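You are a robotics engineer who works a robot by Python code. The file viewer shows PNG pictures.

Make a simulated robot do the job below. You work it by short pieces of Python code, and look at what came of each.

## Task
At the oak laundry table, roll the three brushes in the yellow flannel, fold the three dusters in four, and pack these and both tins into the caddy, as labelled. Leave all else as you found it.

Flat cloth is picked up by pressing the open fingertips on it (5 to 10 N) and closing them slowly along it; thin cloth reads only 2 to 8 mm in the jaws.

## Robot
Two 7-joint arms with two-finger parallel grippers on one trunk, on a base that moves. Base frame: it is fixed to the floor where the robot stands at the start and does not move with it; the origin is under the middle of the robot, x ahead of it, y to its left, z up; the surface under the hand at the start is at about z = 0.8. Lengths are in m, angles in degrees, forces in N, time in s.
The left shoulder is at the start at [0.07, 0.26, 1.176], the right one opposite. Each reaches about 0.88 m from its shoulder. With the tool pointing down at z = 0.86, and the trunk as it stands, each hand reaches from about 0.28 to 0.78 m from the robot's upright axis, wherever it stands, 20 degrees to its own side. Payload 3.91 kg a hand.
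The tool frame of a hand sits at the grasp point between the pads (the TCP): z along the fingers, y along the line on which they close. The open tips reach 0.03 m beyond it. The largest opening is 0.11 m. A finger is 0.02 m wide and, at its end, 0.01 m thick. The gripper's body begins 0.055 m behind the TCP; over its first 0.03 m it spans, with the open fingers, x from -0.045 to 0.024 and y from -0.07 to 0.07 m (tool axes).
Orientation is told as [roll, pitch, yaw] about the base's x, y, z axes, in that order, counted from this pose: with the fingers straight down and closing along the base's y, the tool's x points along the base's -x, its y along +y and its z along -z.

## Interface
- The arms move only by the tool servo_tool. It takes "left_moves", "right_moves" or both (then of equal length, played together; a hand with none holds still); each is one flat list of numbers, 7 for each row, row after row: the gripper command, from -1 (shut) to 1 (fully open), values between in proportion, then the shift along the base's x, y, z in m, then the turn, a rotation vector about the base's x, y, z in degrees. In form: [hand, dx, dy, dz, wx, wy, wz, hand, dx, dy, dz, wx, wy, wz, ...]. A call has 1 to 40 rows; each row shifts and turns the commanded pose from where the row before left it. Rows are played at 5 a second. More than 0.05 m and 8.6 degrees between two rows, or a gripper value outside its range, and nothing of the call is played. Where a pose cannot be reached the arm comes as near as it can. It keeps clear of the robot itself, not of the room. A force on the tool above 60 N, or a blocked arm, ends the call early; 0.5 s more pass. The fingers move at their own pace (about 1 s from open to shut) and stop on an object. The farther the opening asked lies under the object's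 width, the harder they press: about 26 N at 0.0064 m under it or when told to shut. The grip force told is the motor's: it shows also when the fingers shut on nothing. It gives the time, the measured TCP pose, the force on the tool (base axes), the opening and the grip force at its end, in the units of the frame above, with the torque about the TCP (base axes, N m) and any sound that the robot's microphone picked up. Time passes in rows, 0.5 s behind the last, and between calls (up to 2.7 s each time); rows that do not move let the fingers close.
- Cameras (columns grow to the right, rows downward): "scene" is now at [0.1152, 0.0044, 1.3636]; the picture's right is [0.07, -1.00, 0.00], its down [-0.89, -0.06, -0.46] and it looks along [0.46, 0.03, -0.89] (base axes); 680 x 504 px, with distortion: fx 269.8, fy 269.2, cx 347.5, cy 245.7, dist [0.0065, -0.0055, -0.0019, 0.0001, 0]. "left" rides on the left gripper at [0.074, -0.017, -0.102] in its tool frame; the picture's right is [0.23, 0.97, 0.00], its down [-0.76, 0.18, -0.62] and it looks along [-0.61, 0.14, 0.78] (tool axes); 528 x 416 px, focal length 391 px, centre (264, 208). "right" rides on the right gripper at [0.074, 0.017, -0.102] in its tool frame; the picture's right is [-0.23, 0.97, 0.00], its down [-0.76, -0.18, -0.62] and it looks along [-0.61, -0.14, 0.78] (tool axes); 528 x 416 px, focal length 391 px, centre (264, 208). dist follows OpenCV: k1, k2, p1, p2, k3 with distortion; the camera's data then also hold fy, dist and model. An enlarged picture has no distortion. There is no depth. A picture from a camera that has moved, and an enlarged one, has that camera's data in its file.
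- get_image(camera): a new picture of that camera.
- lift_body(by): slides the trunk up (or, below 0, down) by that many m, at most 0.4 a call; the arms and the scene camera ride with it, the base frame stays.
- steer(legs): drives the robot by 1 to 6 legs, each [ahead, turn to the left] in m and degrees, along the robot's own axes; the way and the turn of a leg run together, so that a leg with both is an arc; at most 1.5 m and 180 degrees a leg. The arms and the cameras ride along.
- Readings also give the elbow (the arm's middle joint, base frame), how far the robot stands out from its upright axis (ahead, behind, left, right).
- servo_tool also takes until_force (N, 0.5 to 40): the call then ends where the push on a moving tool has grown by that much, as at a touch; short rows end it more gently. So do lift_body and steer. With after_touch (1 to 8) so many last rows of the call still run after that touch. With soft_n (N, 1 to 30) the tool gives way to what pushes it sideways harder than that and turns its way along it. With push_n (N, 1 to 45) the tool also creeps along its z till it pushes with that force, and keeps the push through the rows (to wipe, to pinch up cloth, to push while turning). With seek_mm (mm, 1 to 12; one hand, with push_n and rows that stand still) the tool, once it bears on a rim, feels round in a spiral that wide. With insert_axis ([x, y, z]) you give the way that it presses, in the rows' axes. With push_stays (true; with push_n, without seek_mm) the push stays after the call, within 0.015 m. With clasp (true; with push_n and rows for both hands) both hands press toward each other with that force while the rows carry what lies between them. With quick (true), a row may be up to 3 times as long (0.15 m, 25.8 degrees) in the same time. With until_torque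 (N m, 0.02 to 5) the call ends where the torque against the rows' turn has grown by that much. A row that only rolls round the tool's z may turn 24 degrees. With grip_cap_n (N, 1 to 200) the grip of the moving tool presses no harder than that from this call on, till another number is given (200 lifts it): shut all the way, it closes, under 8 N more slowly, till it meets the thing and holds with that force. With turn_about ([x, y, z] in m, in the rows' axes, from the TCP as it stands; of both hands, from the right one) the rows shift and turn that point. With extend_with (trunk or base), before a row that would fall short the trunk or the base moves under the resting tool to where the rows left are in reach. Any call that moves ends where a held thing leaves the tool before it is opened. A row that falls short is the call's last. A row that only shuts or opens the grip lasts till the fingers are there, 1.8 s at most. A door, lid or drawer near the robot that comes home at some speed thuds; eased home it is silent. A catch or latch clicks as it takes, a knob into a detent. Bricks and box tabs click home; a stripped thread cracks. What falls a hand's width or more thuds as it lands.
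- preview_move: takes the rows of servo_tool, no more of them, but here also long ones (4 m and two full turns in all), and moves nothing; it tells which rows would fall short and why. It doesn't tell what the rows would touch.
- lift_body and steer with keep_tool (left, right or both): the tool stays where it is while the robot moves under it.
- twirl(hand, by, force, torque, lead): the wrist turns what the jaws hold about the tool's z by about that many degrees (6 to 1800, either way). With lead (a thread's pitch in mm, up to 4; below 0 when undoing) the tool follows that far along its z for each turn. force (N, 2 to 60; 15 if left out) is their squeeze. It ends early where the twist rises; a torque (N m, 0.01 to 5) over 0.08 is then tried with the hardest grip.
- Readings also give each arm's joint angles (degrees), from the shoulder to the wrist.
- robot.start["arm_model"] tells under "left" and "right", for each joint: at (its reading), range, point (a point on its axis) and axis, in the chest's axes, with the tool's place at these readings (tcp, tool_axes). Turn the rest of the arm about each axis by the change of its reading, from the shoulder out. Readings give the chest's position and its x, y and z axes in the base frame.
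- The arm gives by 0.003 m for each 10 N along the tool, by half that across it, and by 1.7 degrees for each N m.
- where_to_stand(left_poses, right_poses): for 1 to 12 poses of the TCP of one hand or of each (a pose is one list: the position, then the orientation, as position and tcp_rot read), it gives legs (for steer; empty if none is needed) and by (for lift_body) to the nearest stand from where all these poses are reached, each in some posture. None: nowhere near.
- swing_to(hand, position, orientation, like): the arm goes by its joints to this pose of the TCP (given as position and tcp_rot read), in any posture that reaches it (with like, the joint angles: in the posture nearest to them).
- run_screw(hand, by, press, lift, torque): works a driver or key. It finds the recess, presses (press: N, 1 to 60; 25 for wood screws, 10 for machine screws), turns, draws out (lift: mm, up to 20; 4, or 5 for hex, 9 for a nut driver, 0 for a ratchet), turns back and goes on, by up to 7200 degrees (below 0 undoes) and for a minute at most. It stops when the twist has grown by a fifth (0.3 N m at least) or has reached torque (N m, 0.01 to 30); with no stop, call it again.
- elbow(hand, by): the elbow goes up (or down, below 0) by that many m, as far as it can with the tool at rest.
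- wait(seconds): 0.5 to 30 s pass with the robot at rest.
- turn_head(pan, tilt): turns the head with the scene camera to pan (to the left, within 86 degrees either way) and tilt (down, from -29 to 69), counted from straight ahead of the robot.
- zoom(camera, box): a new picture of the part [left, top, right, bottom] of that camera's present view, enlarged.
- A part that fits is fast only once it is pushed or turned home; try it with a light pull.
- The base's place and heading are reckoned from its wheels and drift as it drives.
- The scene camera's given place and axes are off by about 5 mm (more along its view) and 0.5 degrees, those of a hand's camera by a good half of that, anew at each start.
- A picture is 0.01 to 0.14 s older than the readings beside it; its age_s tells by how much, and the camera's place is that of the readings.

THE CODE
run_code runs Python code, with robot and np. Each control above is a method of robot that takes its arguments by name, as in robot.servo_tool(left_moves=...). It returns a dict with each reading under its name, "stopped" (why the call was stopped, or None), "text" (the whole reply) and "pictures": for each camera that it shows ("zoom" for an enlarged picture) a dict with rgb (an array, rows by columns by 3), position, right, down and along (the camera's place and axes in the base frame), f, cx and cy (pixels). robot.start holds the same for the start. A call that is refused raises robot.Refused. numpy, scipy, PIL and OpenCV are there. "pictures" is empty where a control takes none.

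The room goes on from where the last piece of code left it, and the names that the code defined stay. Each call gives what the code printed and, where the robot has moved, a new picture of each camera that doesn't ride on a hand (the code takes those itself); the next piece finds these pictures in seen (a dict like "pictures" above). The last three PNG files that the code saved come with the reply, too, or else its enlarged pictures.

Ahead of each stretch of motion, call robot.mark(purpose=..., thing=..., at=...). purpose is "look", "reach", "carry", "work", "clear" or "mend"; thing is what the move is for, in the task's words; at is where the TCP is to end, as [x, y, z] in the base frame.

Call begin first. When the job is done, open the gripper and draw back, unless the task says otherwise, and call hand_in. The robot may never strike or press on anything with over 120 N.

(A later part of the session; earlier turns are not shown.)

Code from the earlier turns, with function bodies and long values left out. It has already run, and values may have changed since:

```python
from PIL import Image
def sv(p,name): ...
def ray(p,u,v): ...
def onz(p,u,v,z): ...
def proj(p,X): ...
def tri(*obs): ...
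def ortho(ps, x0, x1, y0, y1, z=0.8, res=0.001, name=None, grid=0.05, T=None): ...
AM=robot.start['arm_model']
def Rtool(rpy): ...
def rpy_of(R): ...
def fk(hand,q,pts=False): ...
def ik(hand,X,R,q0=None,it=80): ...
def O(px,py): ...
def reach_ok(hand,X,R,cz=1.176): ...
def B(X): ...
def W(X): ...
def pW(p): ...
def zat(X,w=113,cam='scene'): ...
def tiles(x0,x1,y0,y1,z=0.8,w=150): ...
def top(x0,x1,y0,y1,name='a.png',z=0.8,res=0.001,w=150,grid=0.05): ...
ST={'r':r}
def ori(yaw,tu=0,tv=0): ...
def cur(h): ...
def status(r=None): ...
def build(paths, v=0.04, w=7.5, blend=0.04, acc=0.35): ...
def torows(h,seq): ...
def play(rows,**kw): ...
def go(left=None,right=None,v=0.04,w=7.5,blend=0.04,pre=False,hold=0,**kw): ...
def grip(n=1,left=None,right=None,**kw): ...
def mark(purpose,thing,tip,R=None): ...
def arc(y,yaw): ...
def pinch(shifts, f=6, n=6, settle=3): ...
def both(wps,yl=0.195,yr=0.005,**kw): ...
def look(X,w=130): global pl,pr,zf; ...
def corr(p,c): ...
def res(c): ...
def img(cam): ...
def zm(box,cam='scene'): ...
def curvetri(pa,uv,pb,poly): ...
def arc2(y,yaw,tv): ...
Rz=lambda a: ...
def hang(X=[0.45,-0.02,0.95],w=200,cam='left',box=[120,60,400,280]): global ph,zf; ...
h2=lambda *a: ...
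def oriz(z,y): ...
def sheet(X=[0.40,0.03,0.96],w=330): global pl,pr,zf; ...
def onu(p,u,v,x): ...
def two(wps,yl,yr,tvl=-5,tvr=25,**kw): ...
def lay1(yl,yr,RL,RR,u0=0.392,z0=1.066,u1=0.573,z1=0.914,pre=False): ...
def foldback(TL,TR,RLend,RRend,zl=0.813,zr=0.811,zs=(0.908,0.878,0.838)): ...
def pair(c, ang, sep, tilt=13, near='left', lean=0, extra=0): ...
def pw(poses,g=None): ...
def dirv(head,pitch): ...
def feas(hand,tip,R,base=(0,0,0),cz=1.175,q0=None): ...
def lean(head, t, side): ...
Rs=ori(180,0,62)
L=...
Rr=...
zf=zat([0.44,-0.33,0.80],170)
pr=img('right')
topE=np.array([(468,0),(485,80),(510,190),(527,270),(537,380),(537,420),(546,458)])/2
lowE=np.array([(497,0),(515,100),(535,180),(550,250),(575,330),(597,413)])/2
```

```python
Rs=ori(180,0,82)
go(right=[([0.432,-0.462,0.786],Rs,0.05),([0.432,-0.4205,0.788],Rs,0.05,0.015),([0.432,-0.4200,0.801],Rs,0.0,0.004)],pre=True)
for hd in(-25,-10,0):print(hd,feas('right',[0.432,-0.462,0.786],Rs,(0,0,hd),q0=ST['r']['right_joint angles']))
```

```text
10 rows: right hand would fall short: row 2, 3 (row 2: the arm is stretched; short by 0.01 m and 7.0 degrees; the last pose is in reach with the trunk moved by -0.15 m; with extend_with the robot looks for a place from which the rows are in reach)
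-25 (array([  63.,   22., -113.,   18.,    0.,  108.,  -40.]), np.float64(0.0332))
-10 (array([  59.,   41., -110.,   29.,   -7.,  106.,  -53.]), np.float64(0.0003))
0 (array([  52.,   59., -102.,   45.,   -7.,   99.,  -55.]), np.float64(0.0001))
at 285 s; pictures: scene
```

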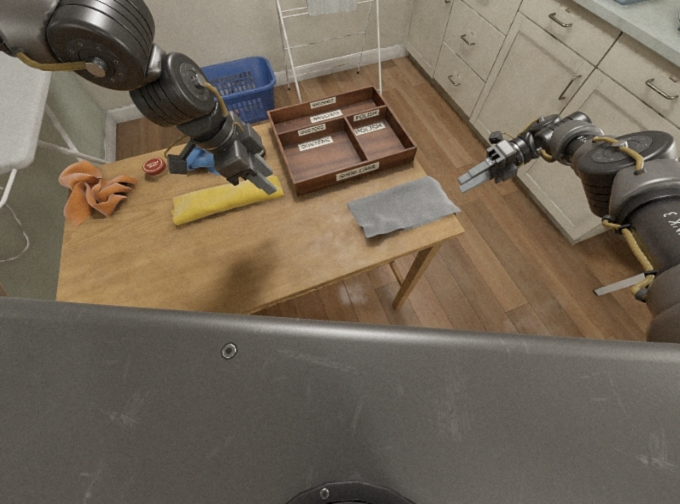

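```python
mark('reach','grey duster',[0.437,-0.478,0.803],ori(180,0,62))
r=robot.steer(legs=[[0,24.5]],keep_tool='right');ST['r']=r
status();print(r['robot x, y, heading'],W(r['chest position']),W(r['right_elbow']))
```

```text
t 289.1 stopped None chest z 1.1765
left tip [0.4637 0.1853 0.9398] rpy [  1.7 -19.6 -71.3] F [-0.5  0.6 -1.2] gap 0.0348 grip 0.1 q [111.9, 42.7, -112.7, 127.0, -55.6, 2.4, 103.4]
right tip [ 0.4327 -0.4816  0.8039] rpy [-62.1  -0.2 179.7] F [0.3 0.2 0.1] gap 0.0386 grip 0.1 q [82.9, 66.4, -136.5, 64.8, -6.6, 77.0, -54.4]
[-0.098, 0.014, -20.3] [-0.0014 -0.0006  1.1765] [ 0.2326 -0.6     1.133 ]
at 289 s; pictures: scene
```

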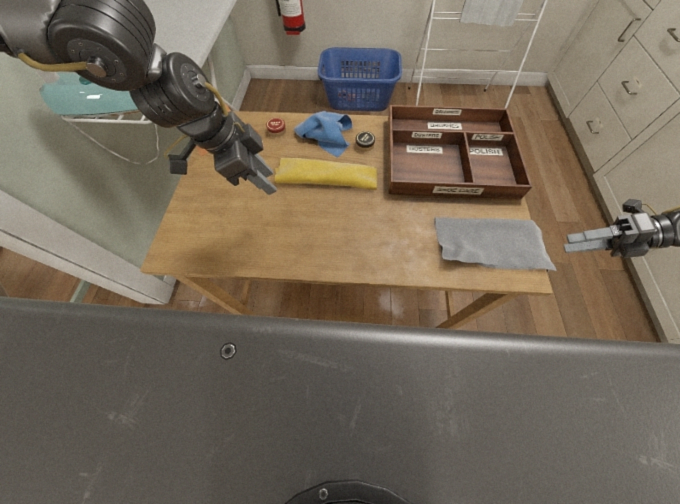

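```python
zf=zat([0.44,-0.33,0.80],170)
ortho(zf,0.28,0.58,-0.50,-0.14,z=0.80,res=0.0005,name='b.png',grid=0.02)
pr=img('right');Image.fromarray(pr['rgb']).resize((1056,832),Image.LANCZOS).save('c.png')
```

```text
at 289 s; pictures: b.png, c.png
```

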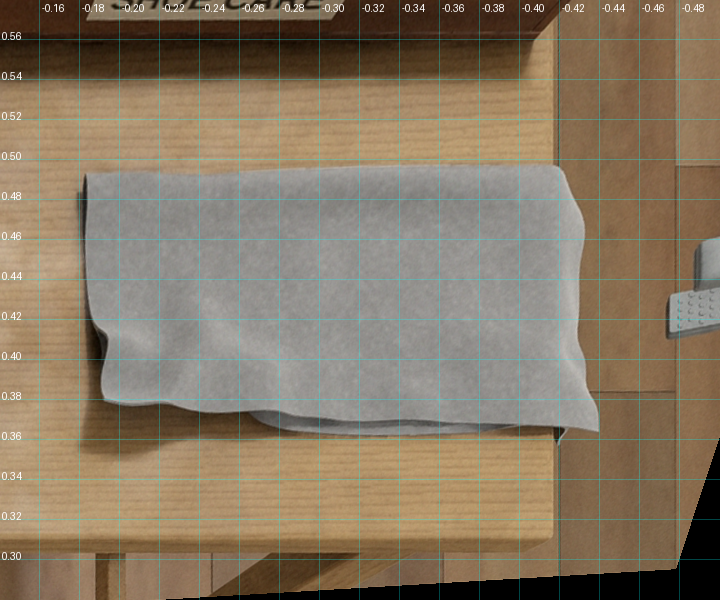

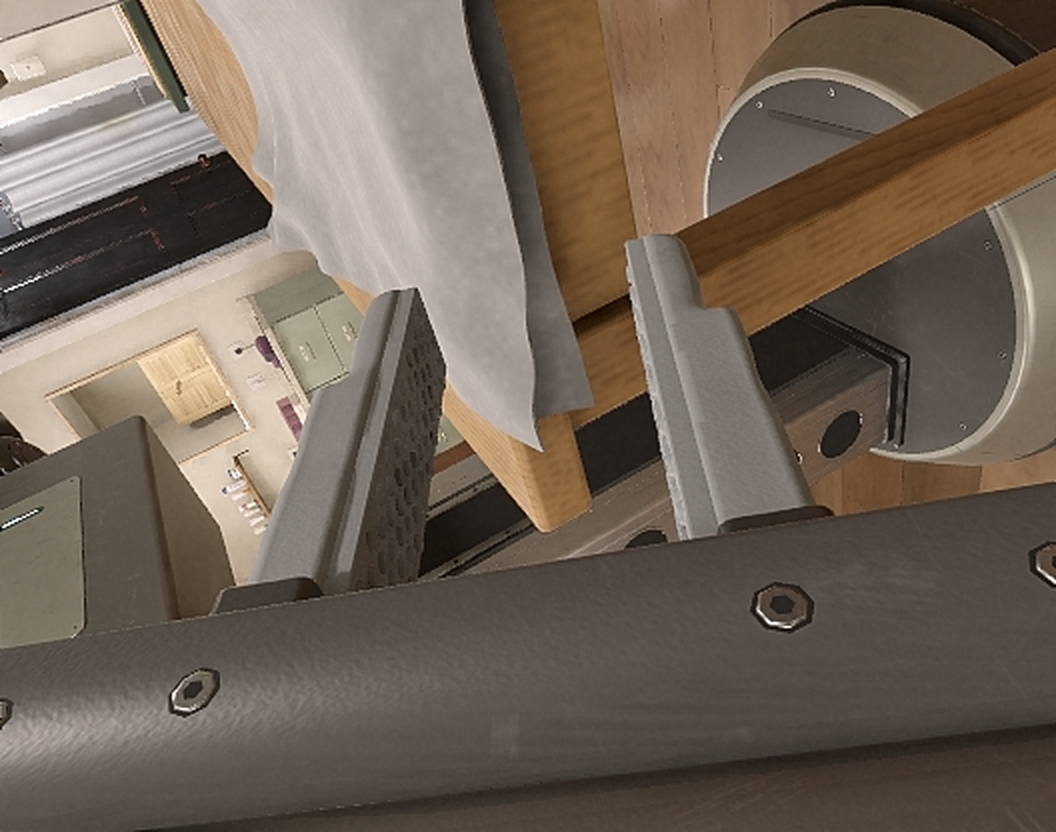

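```python
Rs=ori(180,0,82)
P=[([0.429,-0.462,0.788],Rs,0.052),([0.428,-0.4205,0.789],Rs,0.052,0.015)]
go(right=P,pre=True)
mark('reach','grey duster',P[-1][0],Rs)
r=go(right=P,hold=1,blend=0.015)
status()
look([0.43,-0.42,0.80],90)
```

```text
7 rows: every row is in reach
t 290.8 stopped None chest z 1.1765
left tip [0.4639 0.1853 0.9397] rpy [  1.7 -19.7 -71.3] F [-0.4  0.5 -1.4] gap 0.0348 grip 0.1 q [111.9, 42.7, -112.7, 127.0, -55.6, 2.3, 103.4]
right tip [ 0.4275 -0.4207  0.7892] rpy [-82.1  -0.2 180. ] F [ 0.4 -0.4  0.4] gap 0.0526 grip 0.1 q [52.5, 62.0, -101.8, 58.0, -4.3, 89.0, -51.8]
  > right joints allow a turn about the tool's z of: [220.0, -160.0]
at 291 s; pictures: scene, a.png, b.png
```

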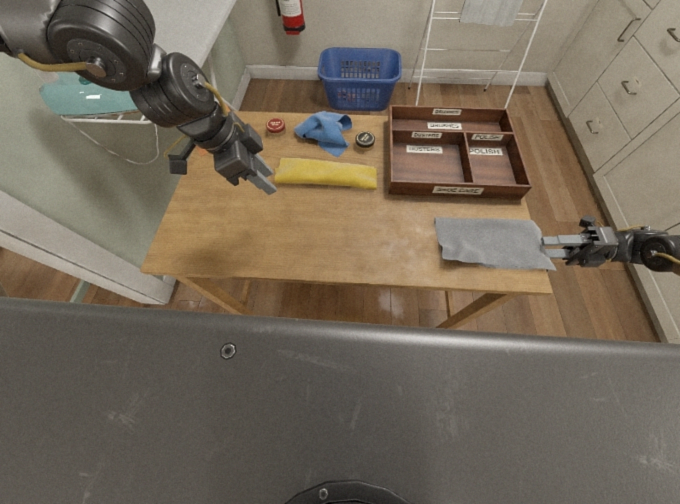

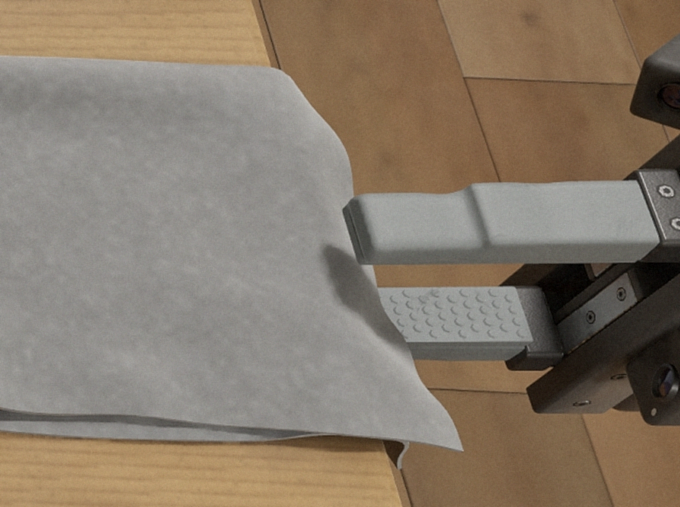

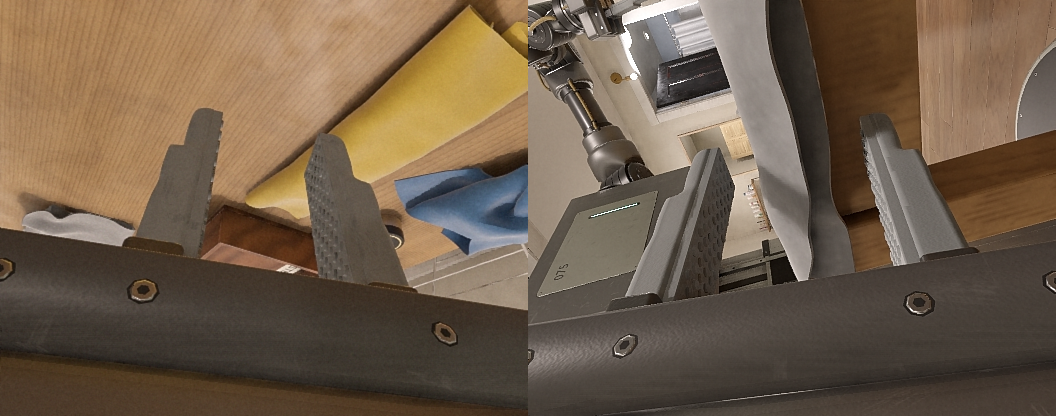

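```python
r=go(right=[([0.428,-0.4265,0.803],Rs,0.0,0.0023)],hold=2)
status()
look([0.43,-0.42,0.80],90)
```

```text
t 292.9 stopped None chest z 1.1764
left tip [0.4638 0.1854 0.9398] rpy [  1.7 -19.7 -71.3] F [-0.4  0.5 -1.3] gap 0.0348 grip 0.0 q [111.9, 42.8, -112.7, 127.0, -55.6, 2.3, 103.4]
right tip [ 0.4279 -0.4266  0.8026] rpy [-82.1   0.  180. ] F [-0.2 -0.1  0.1] gap 0.0027 grip 24.7 q [54.3, 63.6, -102.6, 59.6, -4.4, 89.0, -51.2]
  > right joints allow a turn about the tool's z of: [220.0, -160.0]
at 293 s; pictures: scene, a.png, b.png
```

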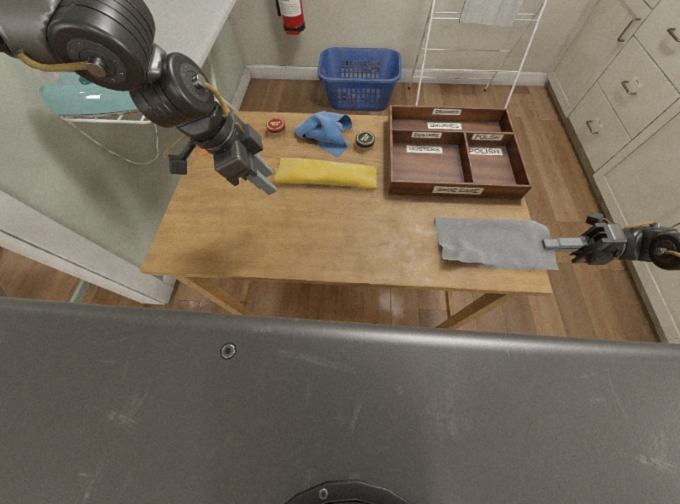

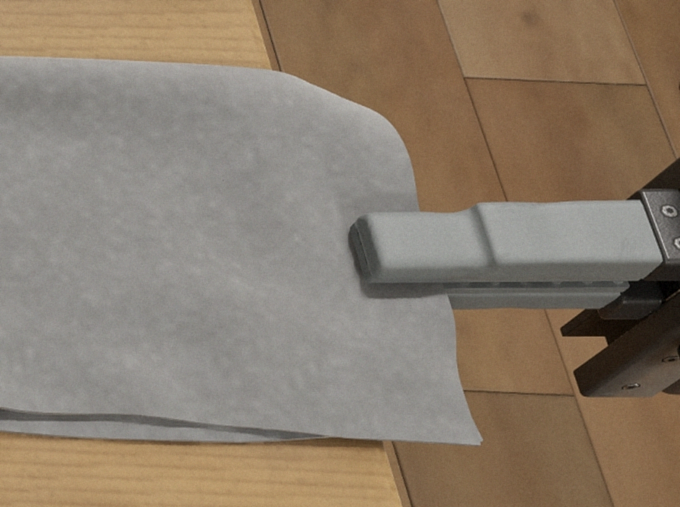

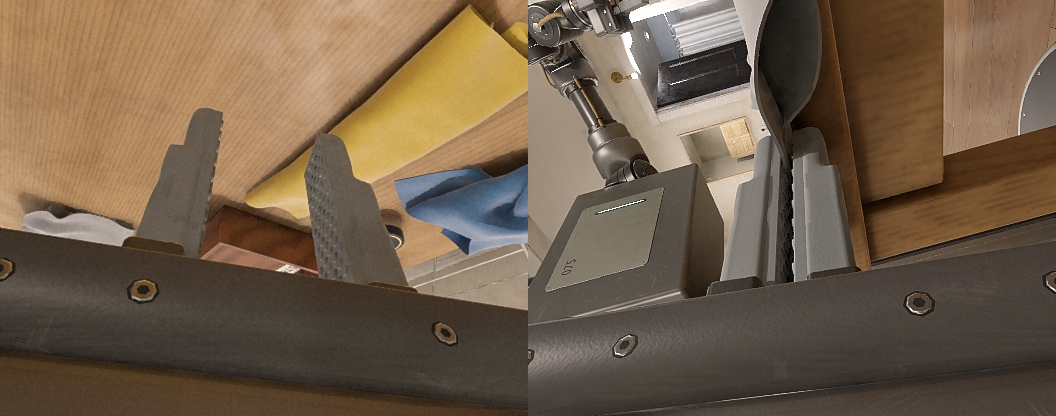

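```python
mark('work','grey duster',[0.428,-0.36,0.915],ori(180,0,30))
r=go(right=[([0.428,-0.415,0.845],ori(180,0,62),0),([0.428,-0.36,0.915],ori(180,0,30),0)],v=0.02,hold=1)
status()
sheet([0.43,-0.32,0.85],200)
```

```text
t 295.6 stopped None chest z 1.1771
left tip [0.4639 0.1854 0.9398] rpy [  1.7 -19.7 -71.3] F [-0.4  0.6 -1.4] gap 0.0348 grip 0.0 q [111.8, 42.7, -112.7, 127.0, -55.6, 2.2, 103.3]
right tip [ 0.4286 -0.3602  0.9156] rpy [-29.6   0.2 179.9] F [ 0.4 -0.4  0.2] gap 0.0027 grip 25.4 q [111.0, 70.8, -117.8, 113.8, -59.0, 24.5, -43.6]
  > right joints allow a turn about the tool's z of: [210.0, -130.0]
at 296 s; pictures: scene, a.png, b.png
```

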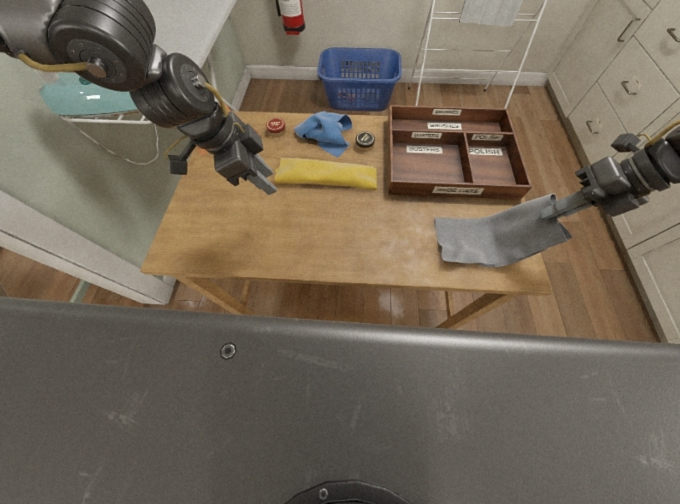

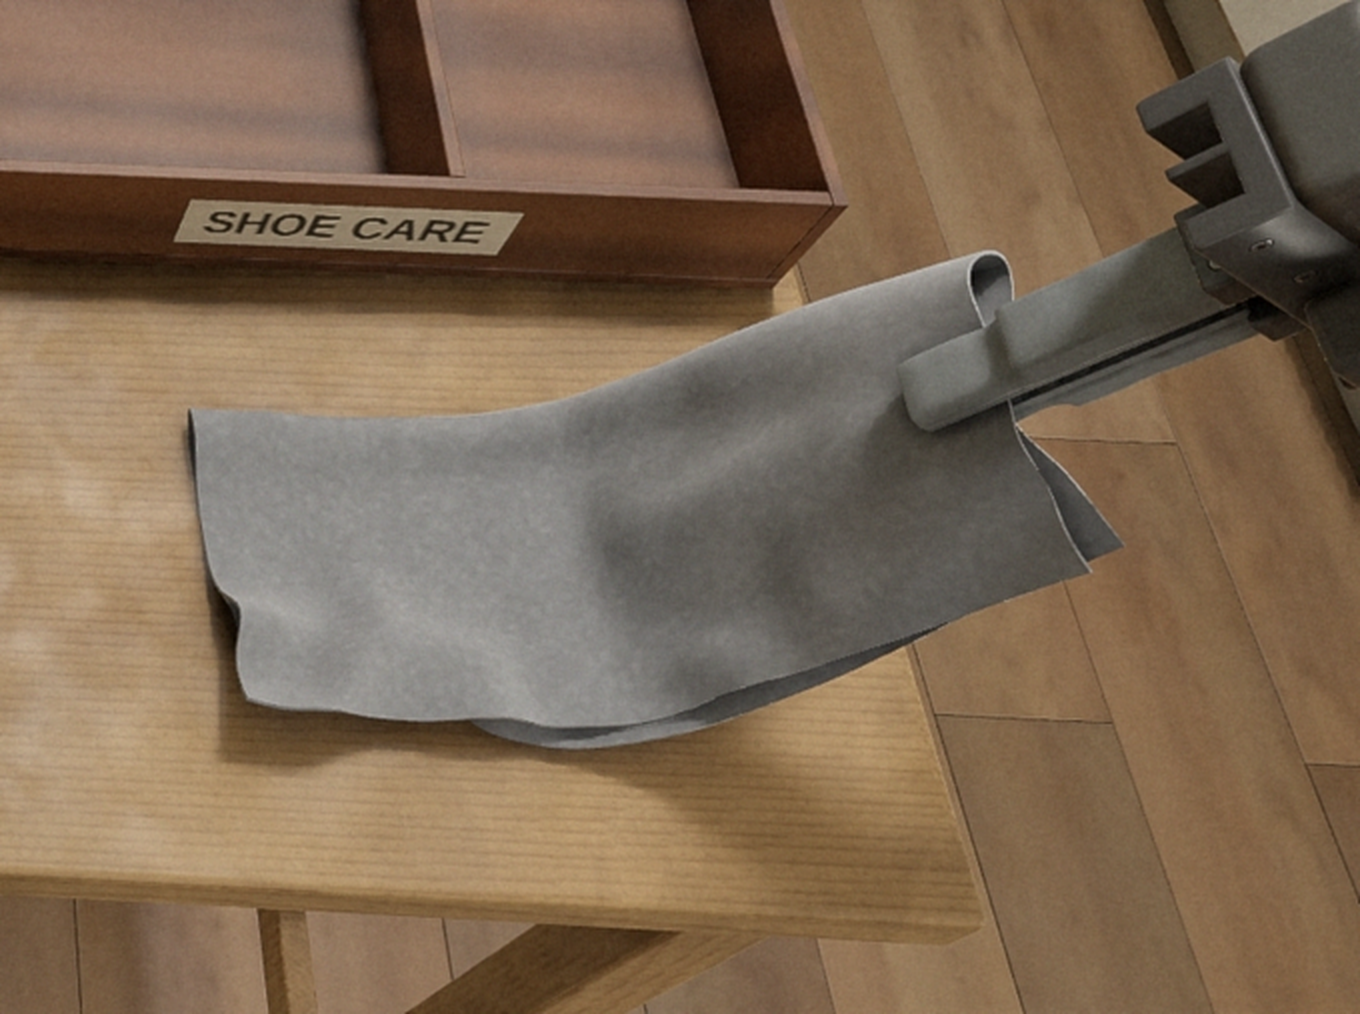

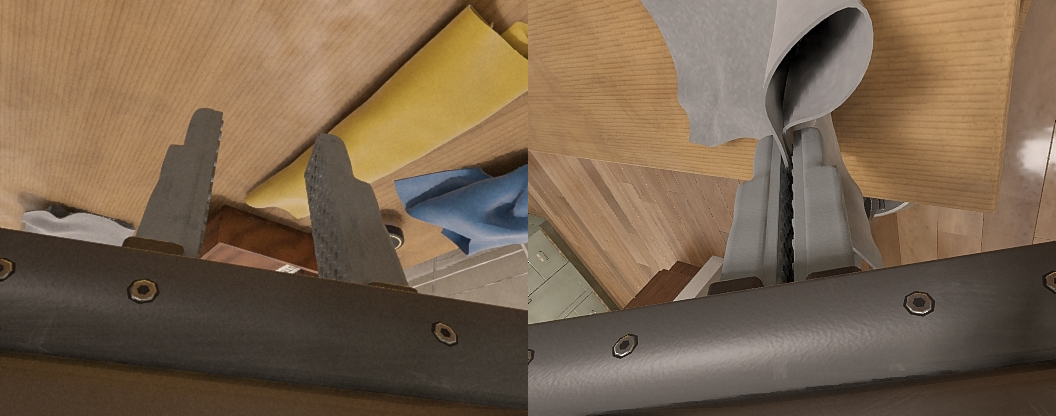

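```python
r=go(right=[([0.428,-0.49,0.908],ori(180,0,33),0)],v=0.018,hold=1)
status()
zf=zat([0.44,-0.39,0.84],170);Image.fromarray(zf['rgb']).resize((1360,1014),Image.LANCZOS).save('a.png')
ortho(zf,0.32,0.58,-0.54,-0.22,z=0.803,res=0.0005,name='b.png',grid=0.02)
```

```text
t 297.9 stopped None chest z 1.1766
left tip [0.464  0.1853 0.9398] rpy [  1.7 -19.7 -71.3] F [-0.4  0.5 -1.4] gap 0.0348 grip 0.0 q [111.9, 42.8, -112.7, 127.1, -55.6, 2.3, 103.4]
right tip [ 0.4276 -0.4906  0.908 ] rpy [ -33.3   -0.3 -179.7] F [0.3 0.4 0. ] gap 0.0027 grip 25.2 q [114.0, 74.6, -125.0, 88.8, -70.1, 38.9, -74.3]
  > right joints allow a turn about the tool's z of: [250.0, -100.0]
at 298 s; pictures: scene, a.png, b.png
```

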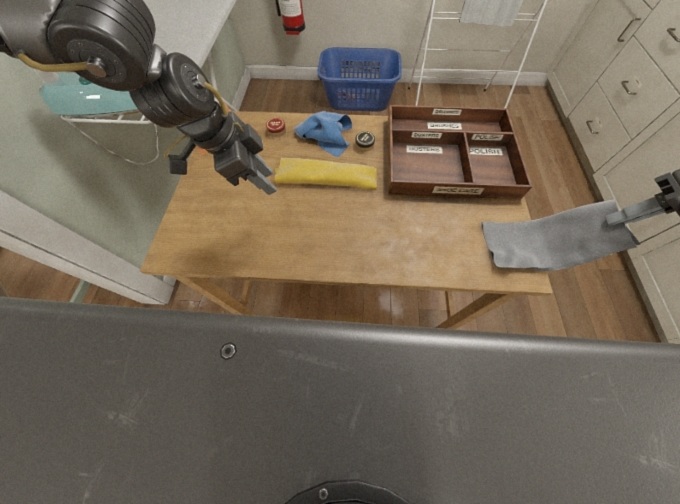

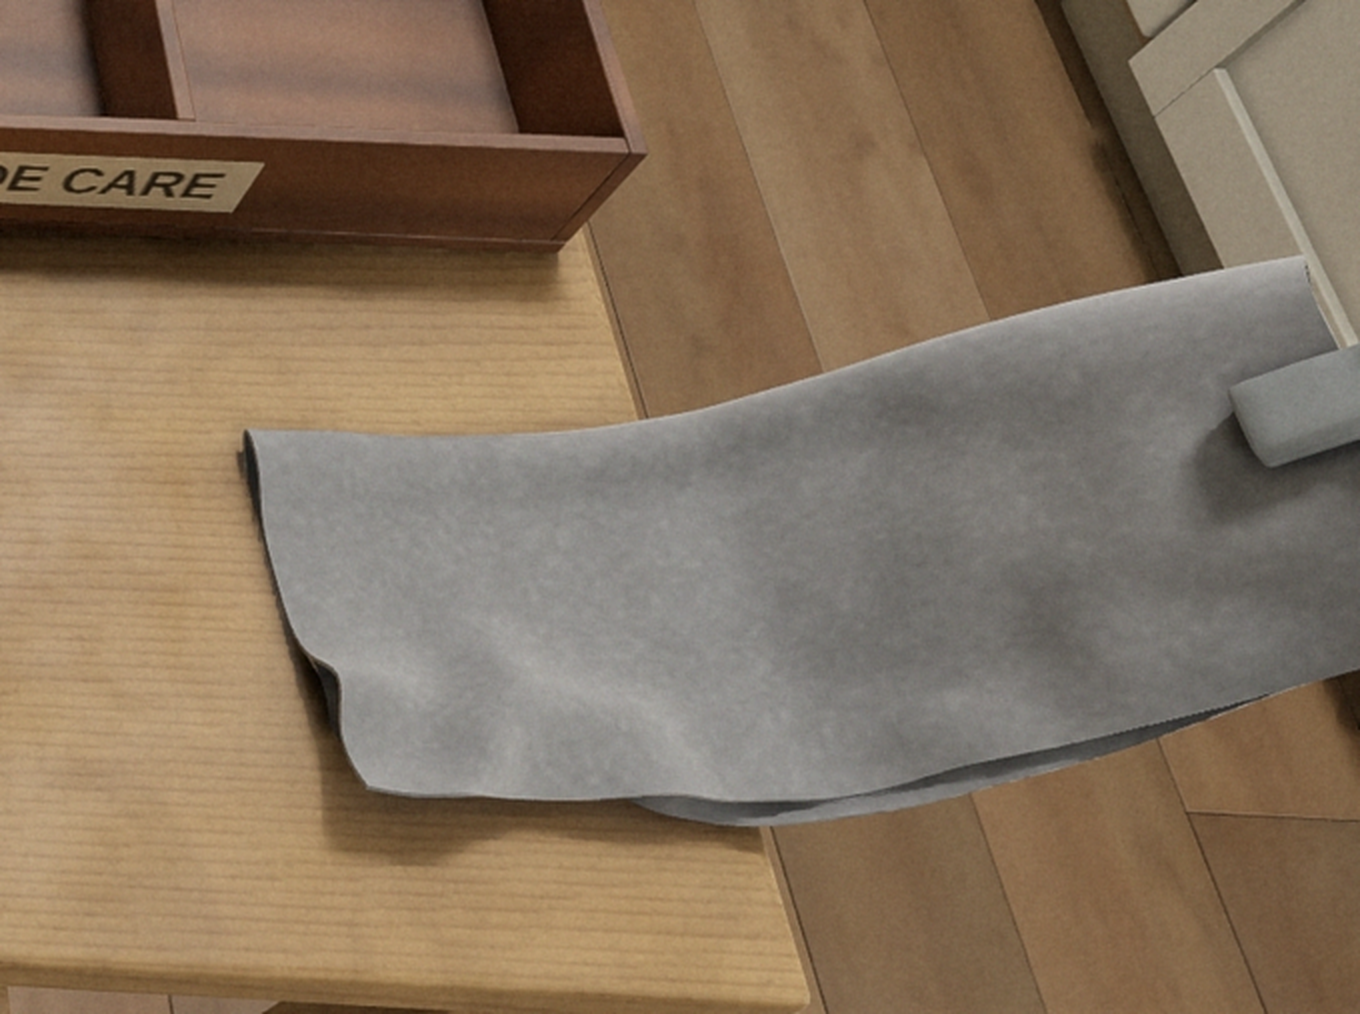

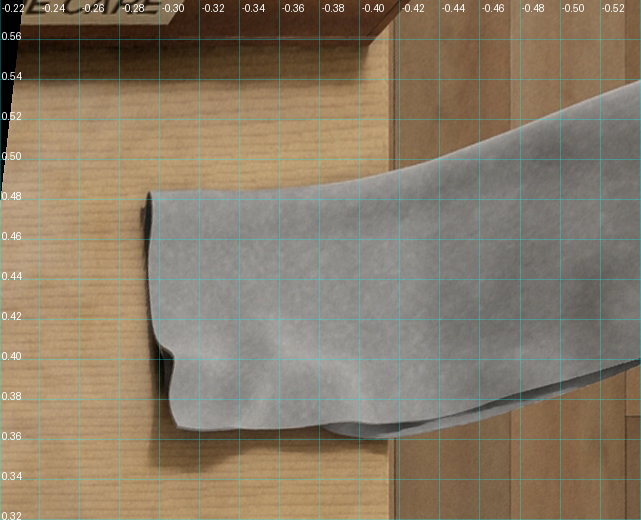

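```python
P=[([0.426,-0.513,0.908],ori(180,0,31),0),([0.426,-0.513,0.910],ori(180,0,25),0),([0.423,-0.455,0.918],ori(180,0,6),0),([0.42,-0.395,0.892],ori(180,0,-15),0),([0.418,-0.351,0.85],ori(180,0,-30),0),([0.417,-0.335,0.822],ori(180,0,-38),0)]
go(right=P,v=0.018,blend=0.025,pre=True)
mark('work','grey duster',P[-1][0],P[-1][1])
r=go(right=P,v=0.018,blend=0.025,hold=1)
status()
zf=zat([0.43,-0.37,0.81],130);Image.fromarray(zf['rgb']).resize((1360,1014),Image.LANCZOS).save('a.png')
pr=img('right');Image.fromarray(pr['rgb']).resize((1056,832),Image.LANCZOS).save('c.png')
```

```text
17 rows: every row is in reach
t 302.2 stopped None chest z 1.1762
left tip [0.4639 0.1852 0.9398] rpy [  1.7 -19.7 -71.3] F [-0.4  0.4 -1.3] gap 0.0348 grip 0.0 q [111.9, 42.8, -112.6, 127.1, -55.6, 2.3, 103.4]
right tip [ 0.4166 -0.3343  0.8215] rpy [ 38.    0.2 180. ] F [-0.5 -1.   0.2] gap 0.0027 grip 25.0 q [103.3, 7.6, -142.3, 118.4, -76.3, -1.4, 13.3]
  > right joints allow a turn about the tool's z of: [160.0, -180.0]
at 302 s; pictures: scene, a.png, c.png
```

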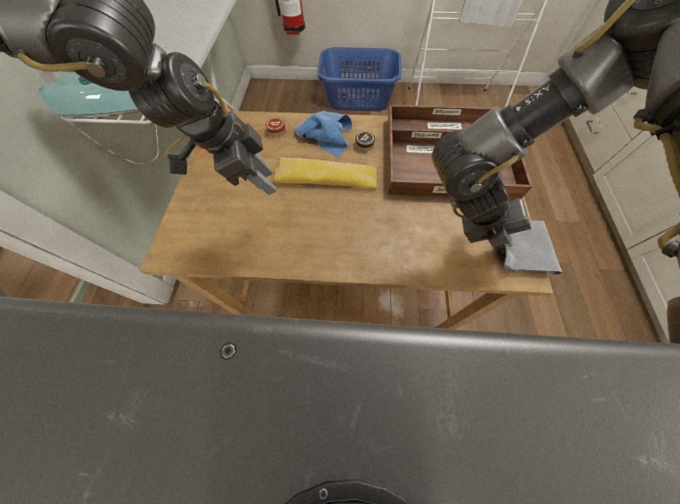

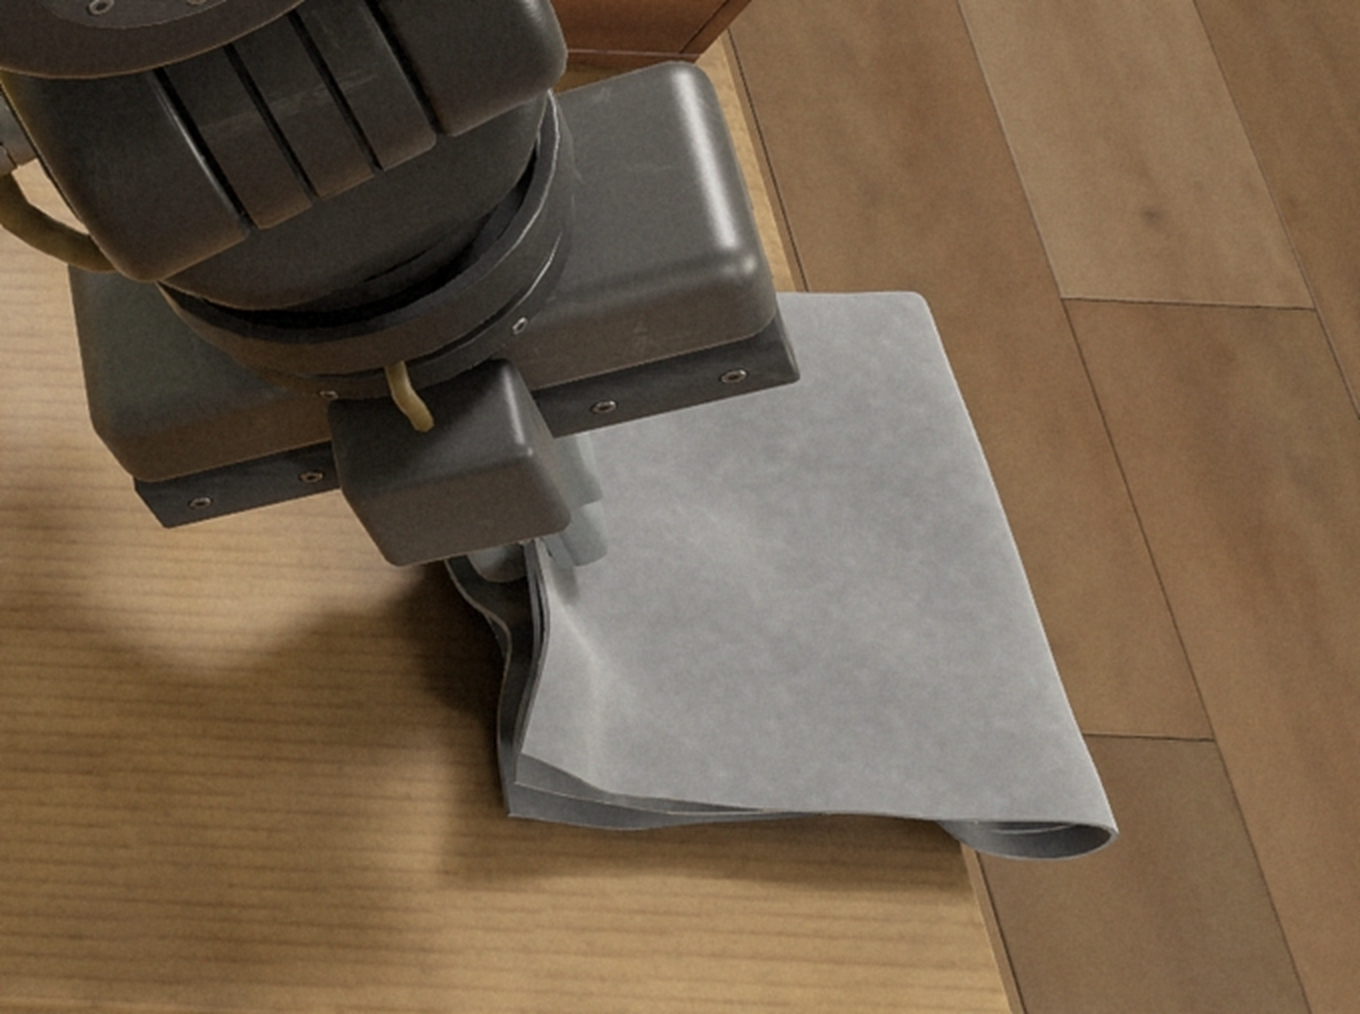

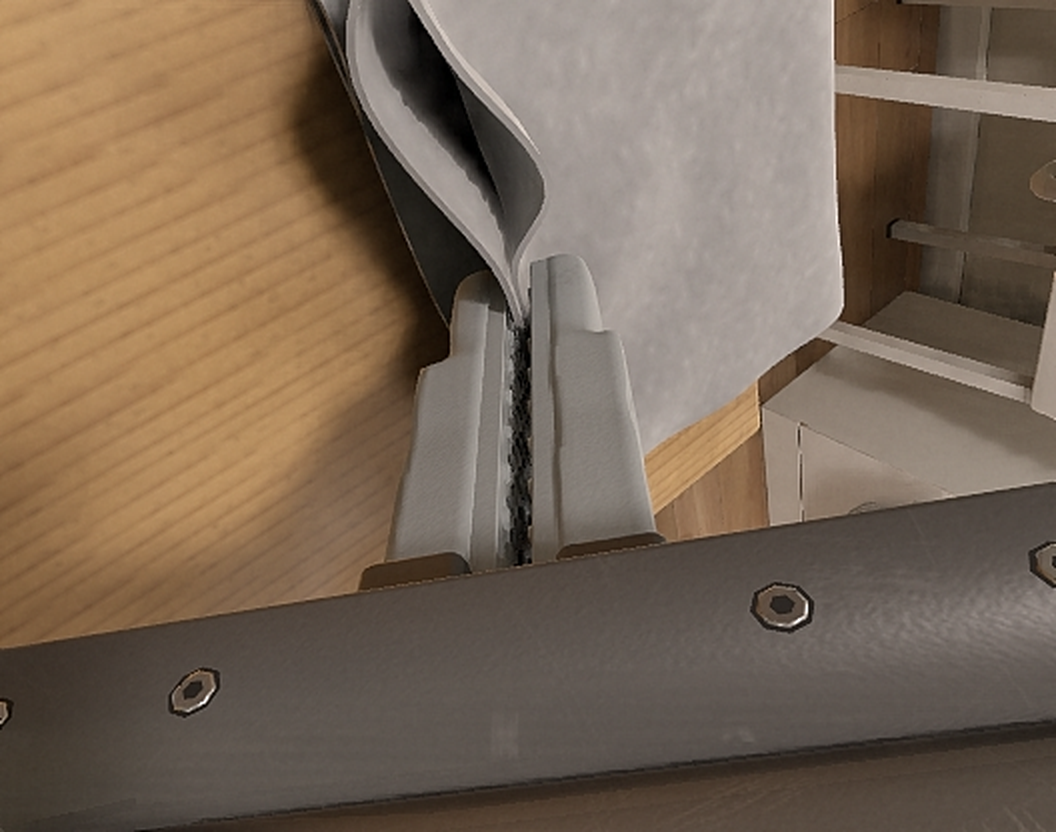

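```python
Re=ori(180,0,-38)
P=[([0.417,-0.331,0.823],Re,0.016,0.0015),([0.417,-0.300,0.828],Re,0.016,0.008),([0.42,-0.265,0.89],ori(165,0,-22),0.02),([0.45,-0.20,0.99],ori(120,0,0),0.034)]
mark('clear','grey duster',P[-1][0],P[-1][1])
r=go(right=P,blend=0.015)
status()
```

```text
t 307.0 stopped None chest z 1.1757
left tip [0.464  0.1855 0.9397] rpy [  1.7 -19.7 -71.3] F [-0.3  0.6 -1.2] gap 0.0348 grip 0.0 q [112.0, 42.8, -112.6, 127.1, -55.7, 2.4, 103.4]
right tip [ 0.451  -0.2002  0.9906] rpy [  0.4  -0.  120.1] F [-0.1 -0.   0.3] gap 0.0346 grip 0.0 q [124.7, 27.1, -117.7, 120.7, -65.5, 21.2, 60.1]
  > right joints allow a turn about the tool's z of: [110.0, -230.0]
at 307 s; pictures: scene
```

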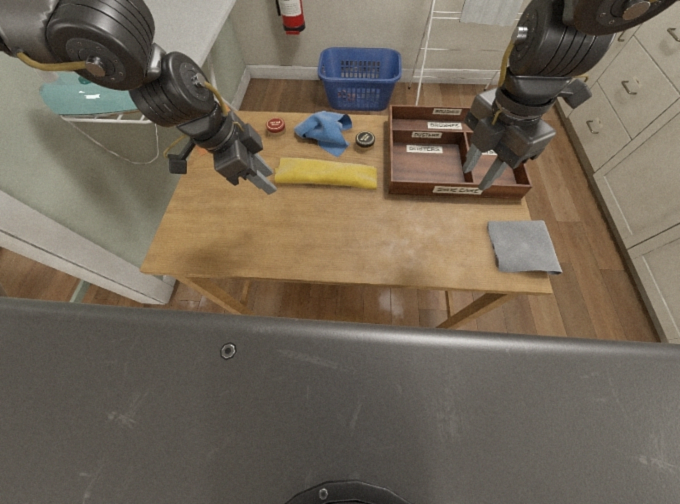

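```python
zf=zat([0.43,-0.38,0.81],110);Image.fromarray(zf['rgb']).resize((1360,1014),Image.LANCZOS).save('a.png')
zb=zat([0.76,0.11,0.81],90);Image.fromarray(zb['rgb']).resize((1360,1014),Image.LANCZOS).save('b.png')
pl=img('left');Image.fromarray(pl['rgb']).resize((1056,832),Image.LANCZOS).save('c.png')
```

```text
at 307 s; pictures: a.png, b.png, c.png
```

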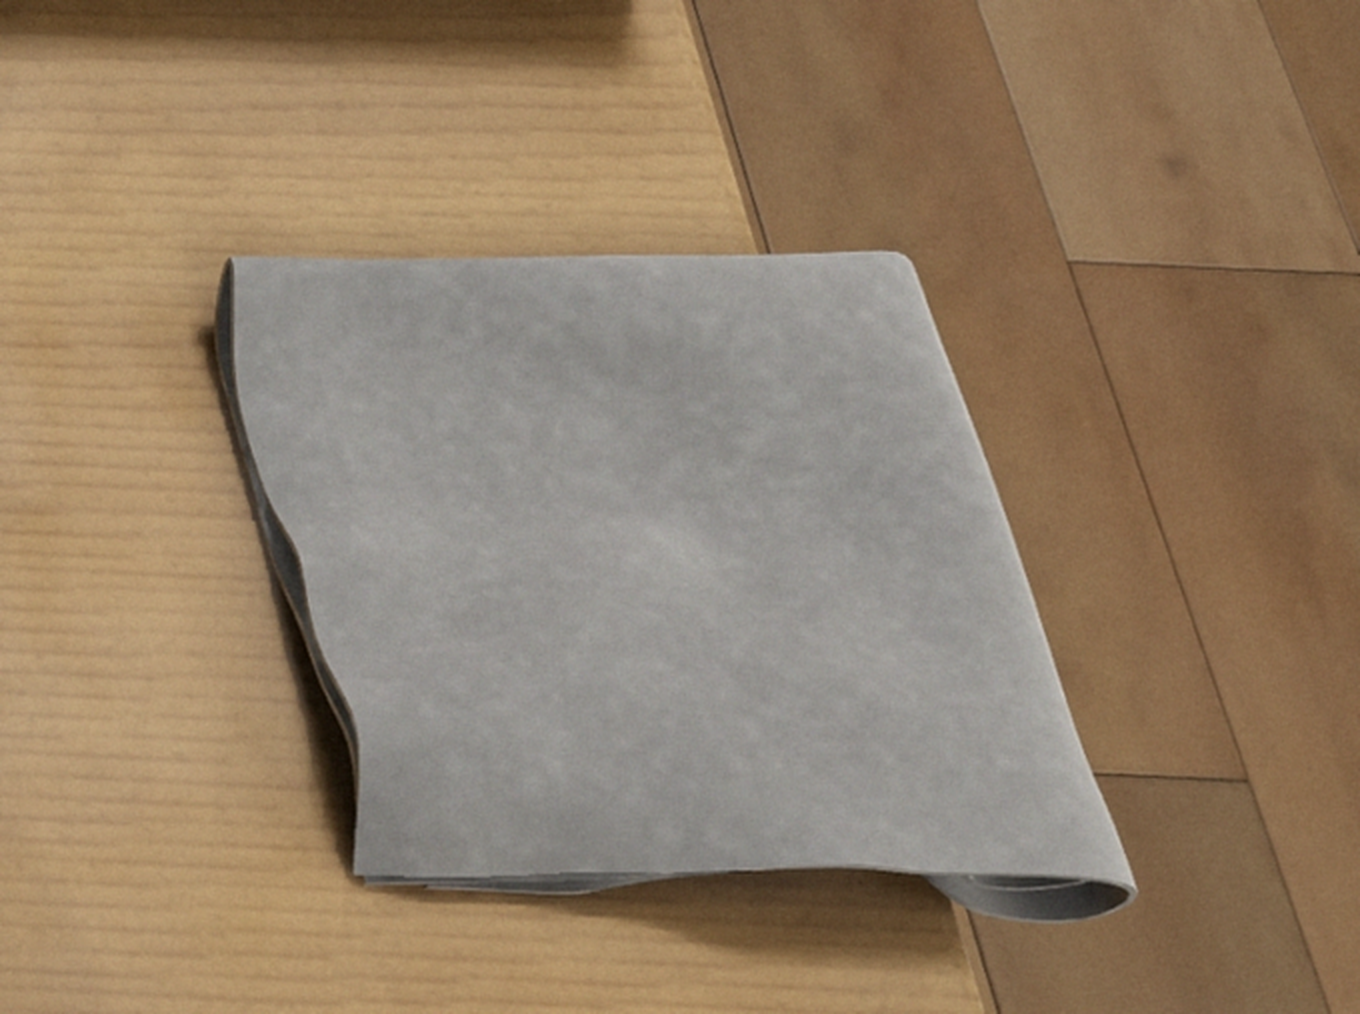

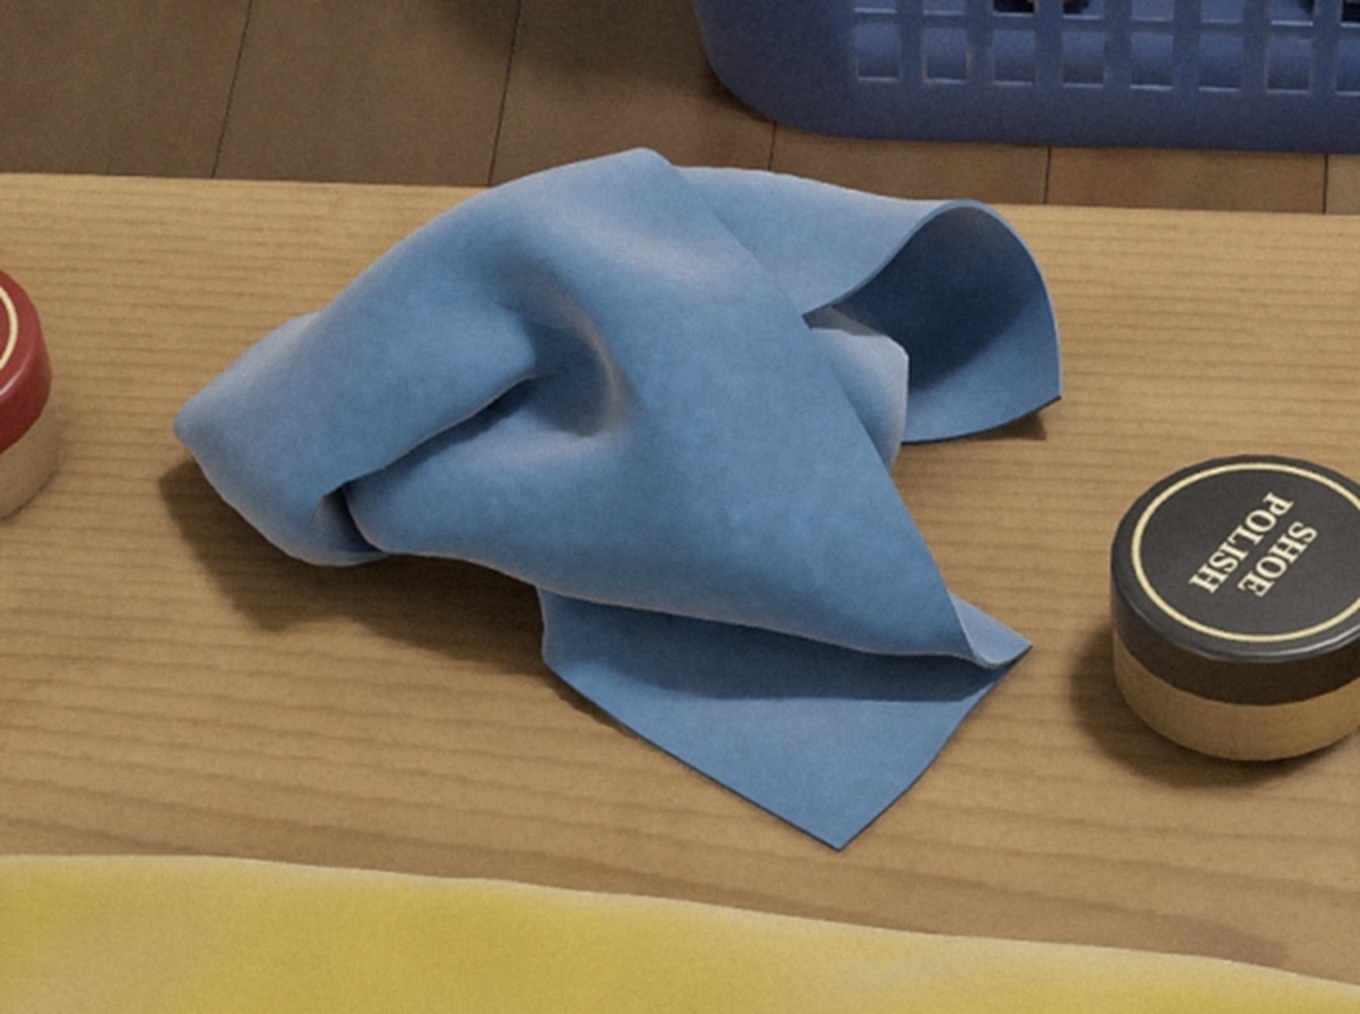

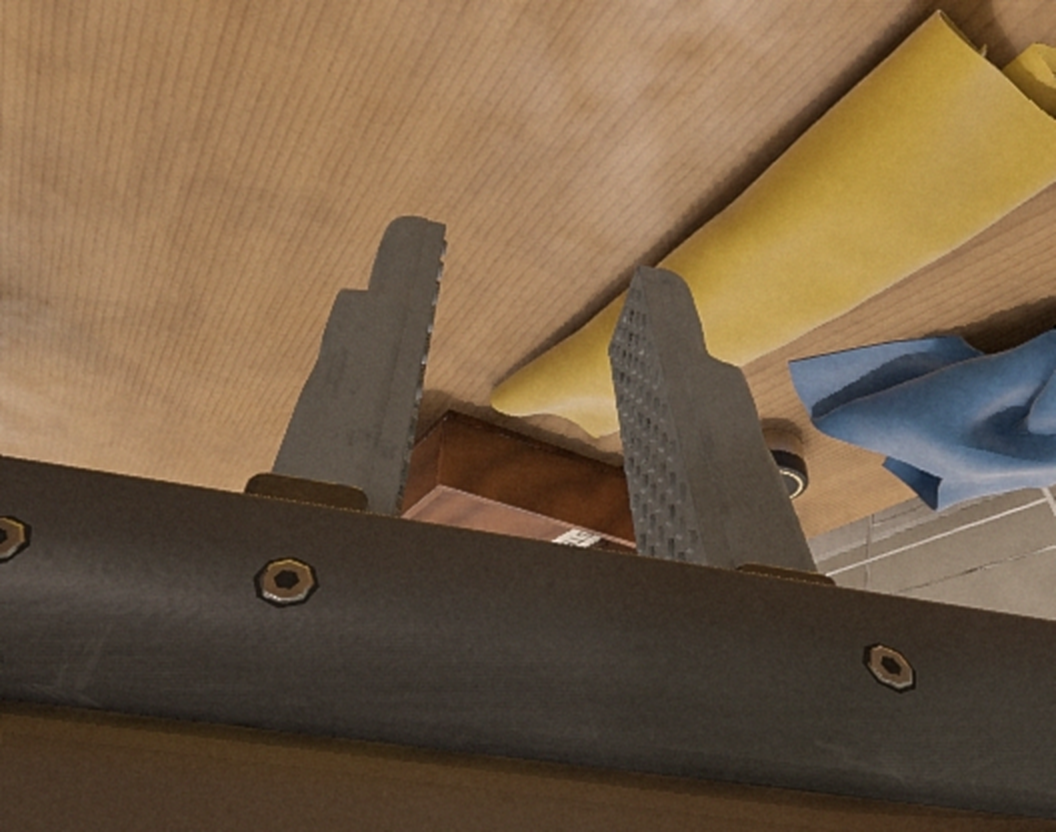

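```python
RG=np.array(AM['left']['range'])
def marg(q):
    m=np.minimum(q-RG[:,0],RG[:,1]-q);m[3]=min(q[3]-15,m[3]);return int(m[[1,3,4,5,6]].min())
def poses(ur):
    return [('Lh','left',[ur,0.508,1.06],ori(-90)),('Rh','right',[ur,0.27,1.06],ori(90)),
    ('Ll','left',[ur+0.18,0.508,0.908],ori(-90,8)),('Rl','right',[ur+0.18,0.27,0.908],ori(90,8)),
    ('Le','left',[ur+0.015,0.508,0.812],lean(0,30,-90)),('Re','right',[ur+0.015,0.27,0.812],lean(5,30,90)),
    ('Ls','left',[ur+0.063,0.54,0.788],ori(-180,0,-80)),('Ld','left',[ur+0.06,0.59,0.91],ori(-180,0,-31)),('Lf','left',[ur+0.055,0.41,0.82],ori(-180,0,38))]
for base in[(0.0,0.22,10),(0.04,0.22,8),(0.04,0.28,0),(0.0,0.26,5),(0.04,0.25,5)]:
    for ur in(0.39,0.535):
        out=[]
        for nm,h,tip,R in poses(ur):
            q,e=feas(h,tip,R,base);out.append(f'{nm}:{marg(q) if e<1e-3 else "X"+str(round(e,3))}')
        print(base,ur,*out)
s=img('scene');Image.fromarray(s['rgb']).resize((1360,1008),Image.LANCZOS).save('a.png')
for uv in[(168,303),(175,280),(252,80),(0,240)]:print(uv,onz(s,*uv,0.0))
```

```text
(0.0, 0.22, 10) 0.39 Lh:14 Rh:15 Ll:29 Rl:22 Le:8 Re:1 Ls:42 Ld:43 Lf:1
(0.0, 0.22, 10) 0.535 Lh:17 Rh:14 Ll:X0.009 Rl:10 Le:36 Re:19 Ls:X0.03 Ld:48 Lf:X0.034
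(0.04, 0.22, 8) 0.39 Lh:10 Rh:17 Ll:27 Rl:21 Le:X0.007 Re:X0.015 Ls:47 Ld:34 Lf:1
(0.04, 0.22, 8) 0.535 Lh:15 Rh:14 Ll:29 Rl:13 Le:26 Re:14 Ls:9 Ld:54 Lf:X0.008
(0.04, 0.28, 0) 0.39 Lh:3 Rh:18 Ll:24 Rl:21 Le:X0.038 Re:X0.008 Ls:55 Ld:21 Lf:1
(0.04, 0.28, 0) 0.535 Lh:13 Rh:15 Ll:29 Rl:8 Le:19 Re:16 Ls:40 Ld:48 Lf:1
(0.0, 0.26, 5) 0.39 Lh:14 Rh:16 Ll:27 Rl:23 Le:3 Re:2 Ls:50 Ld:35 Lf:1
(0.0, 0.26, 5) 0.535 Lh:16 Rh:15 Ll:23 Rl:7 Le:31 Re:20 Ls:X0.001 Ld:56 Lf:X0.03
(0.04, 0.25, 5) 0.39 Lh:7 Rh:18 Ll:25 Rl:22 Le:X0.02 Re:X0.012 Ls:53 Ld:28 Lf:1
(0.04, 0.25, 5) 0.535 Lh:14 Rh:15 Ll:30 Rl:13 Le:23 Re:15 Ls:26 Ld:52 Lf:X0.009
(168, 303) [0.4295 0.9614 0.    ]
(175, 280) [0.5547 0.9698 0.    ]
(252, 80) [2.3268 0.951  0.    ]
(0, 240) [0.7323 2.0884 0.    ]
at 307 s; pictures: a.png
```

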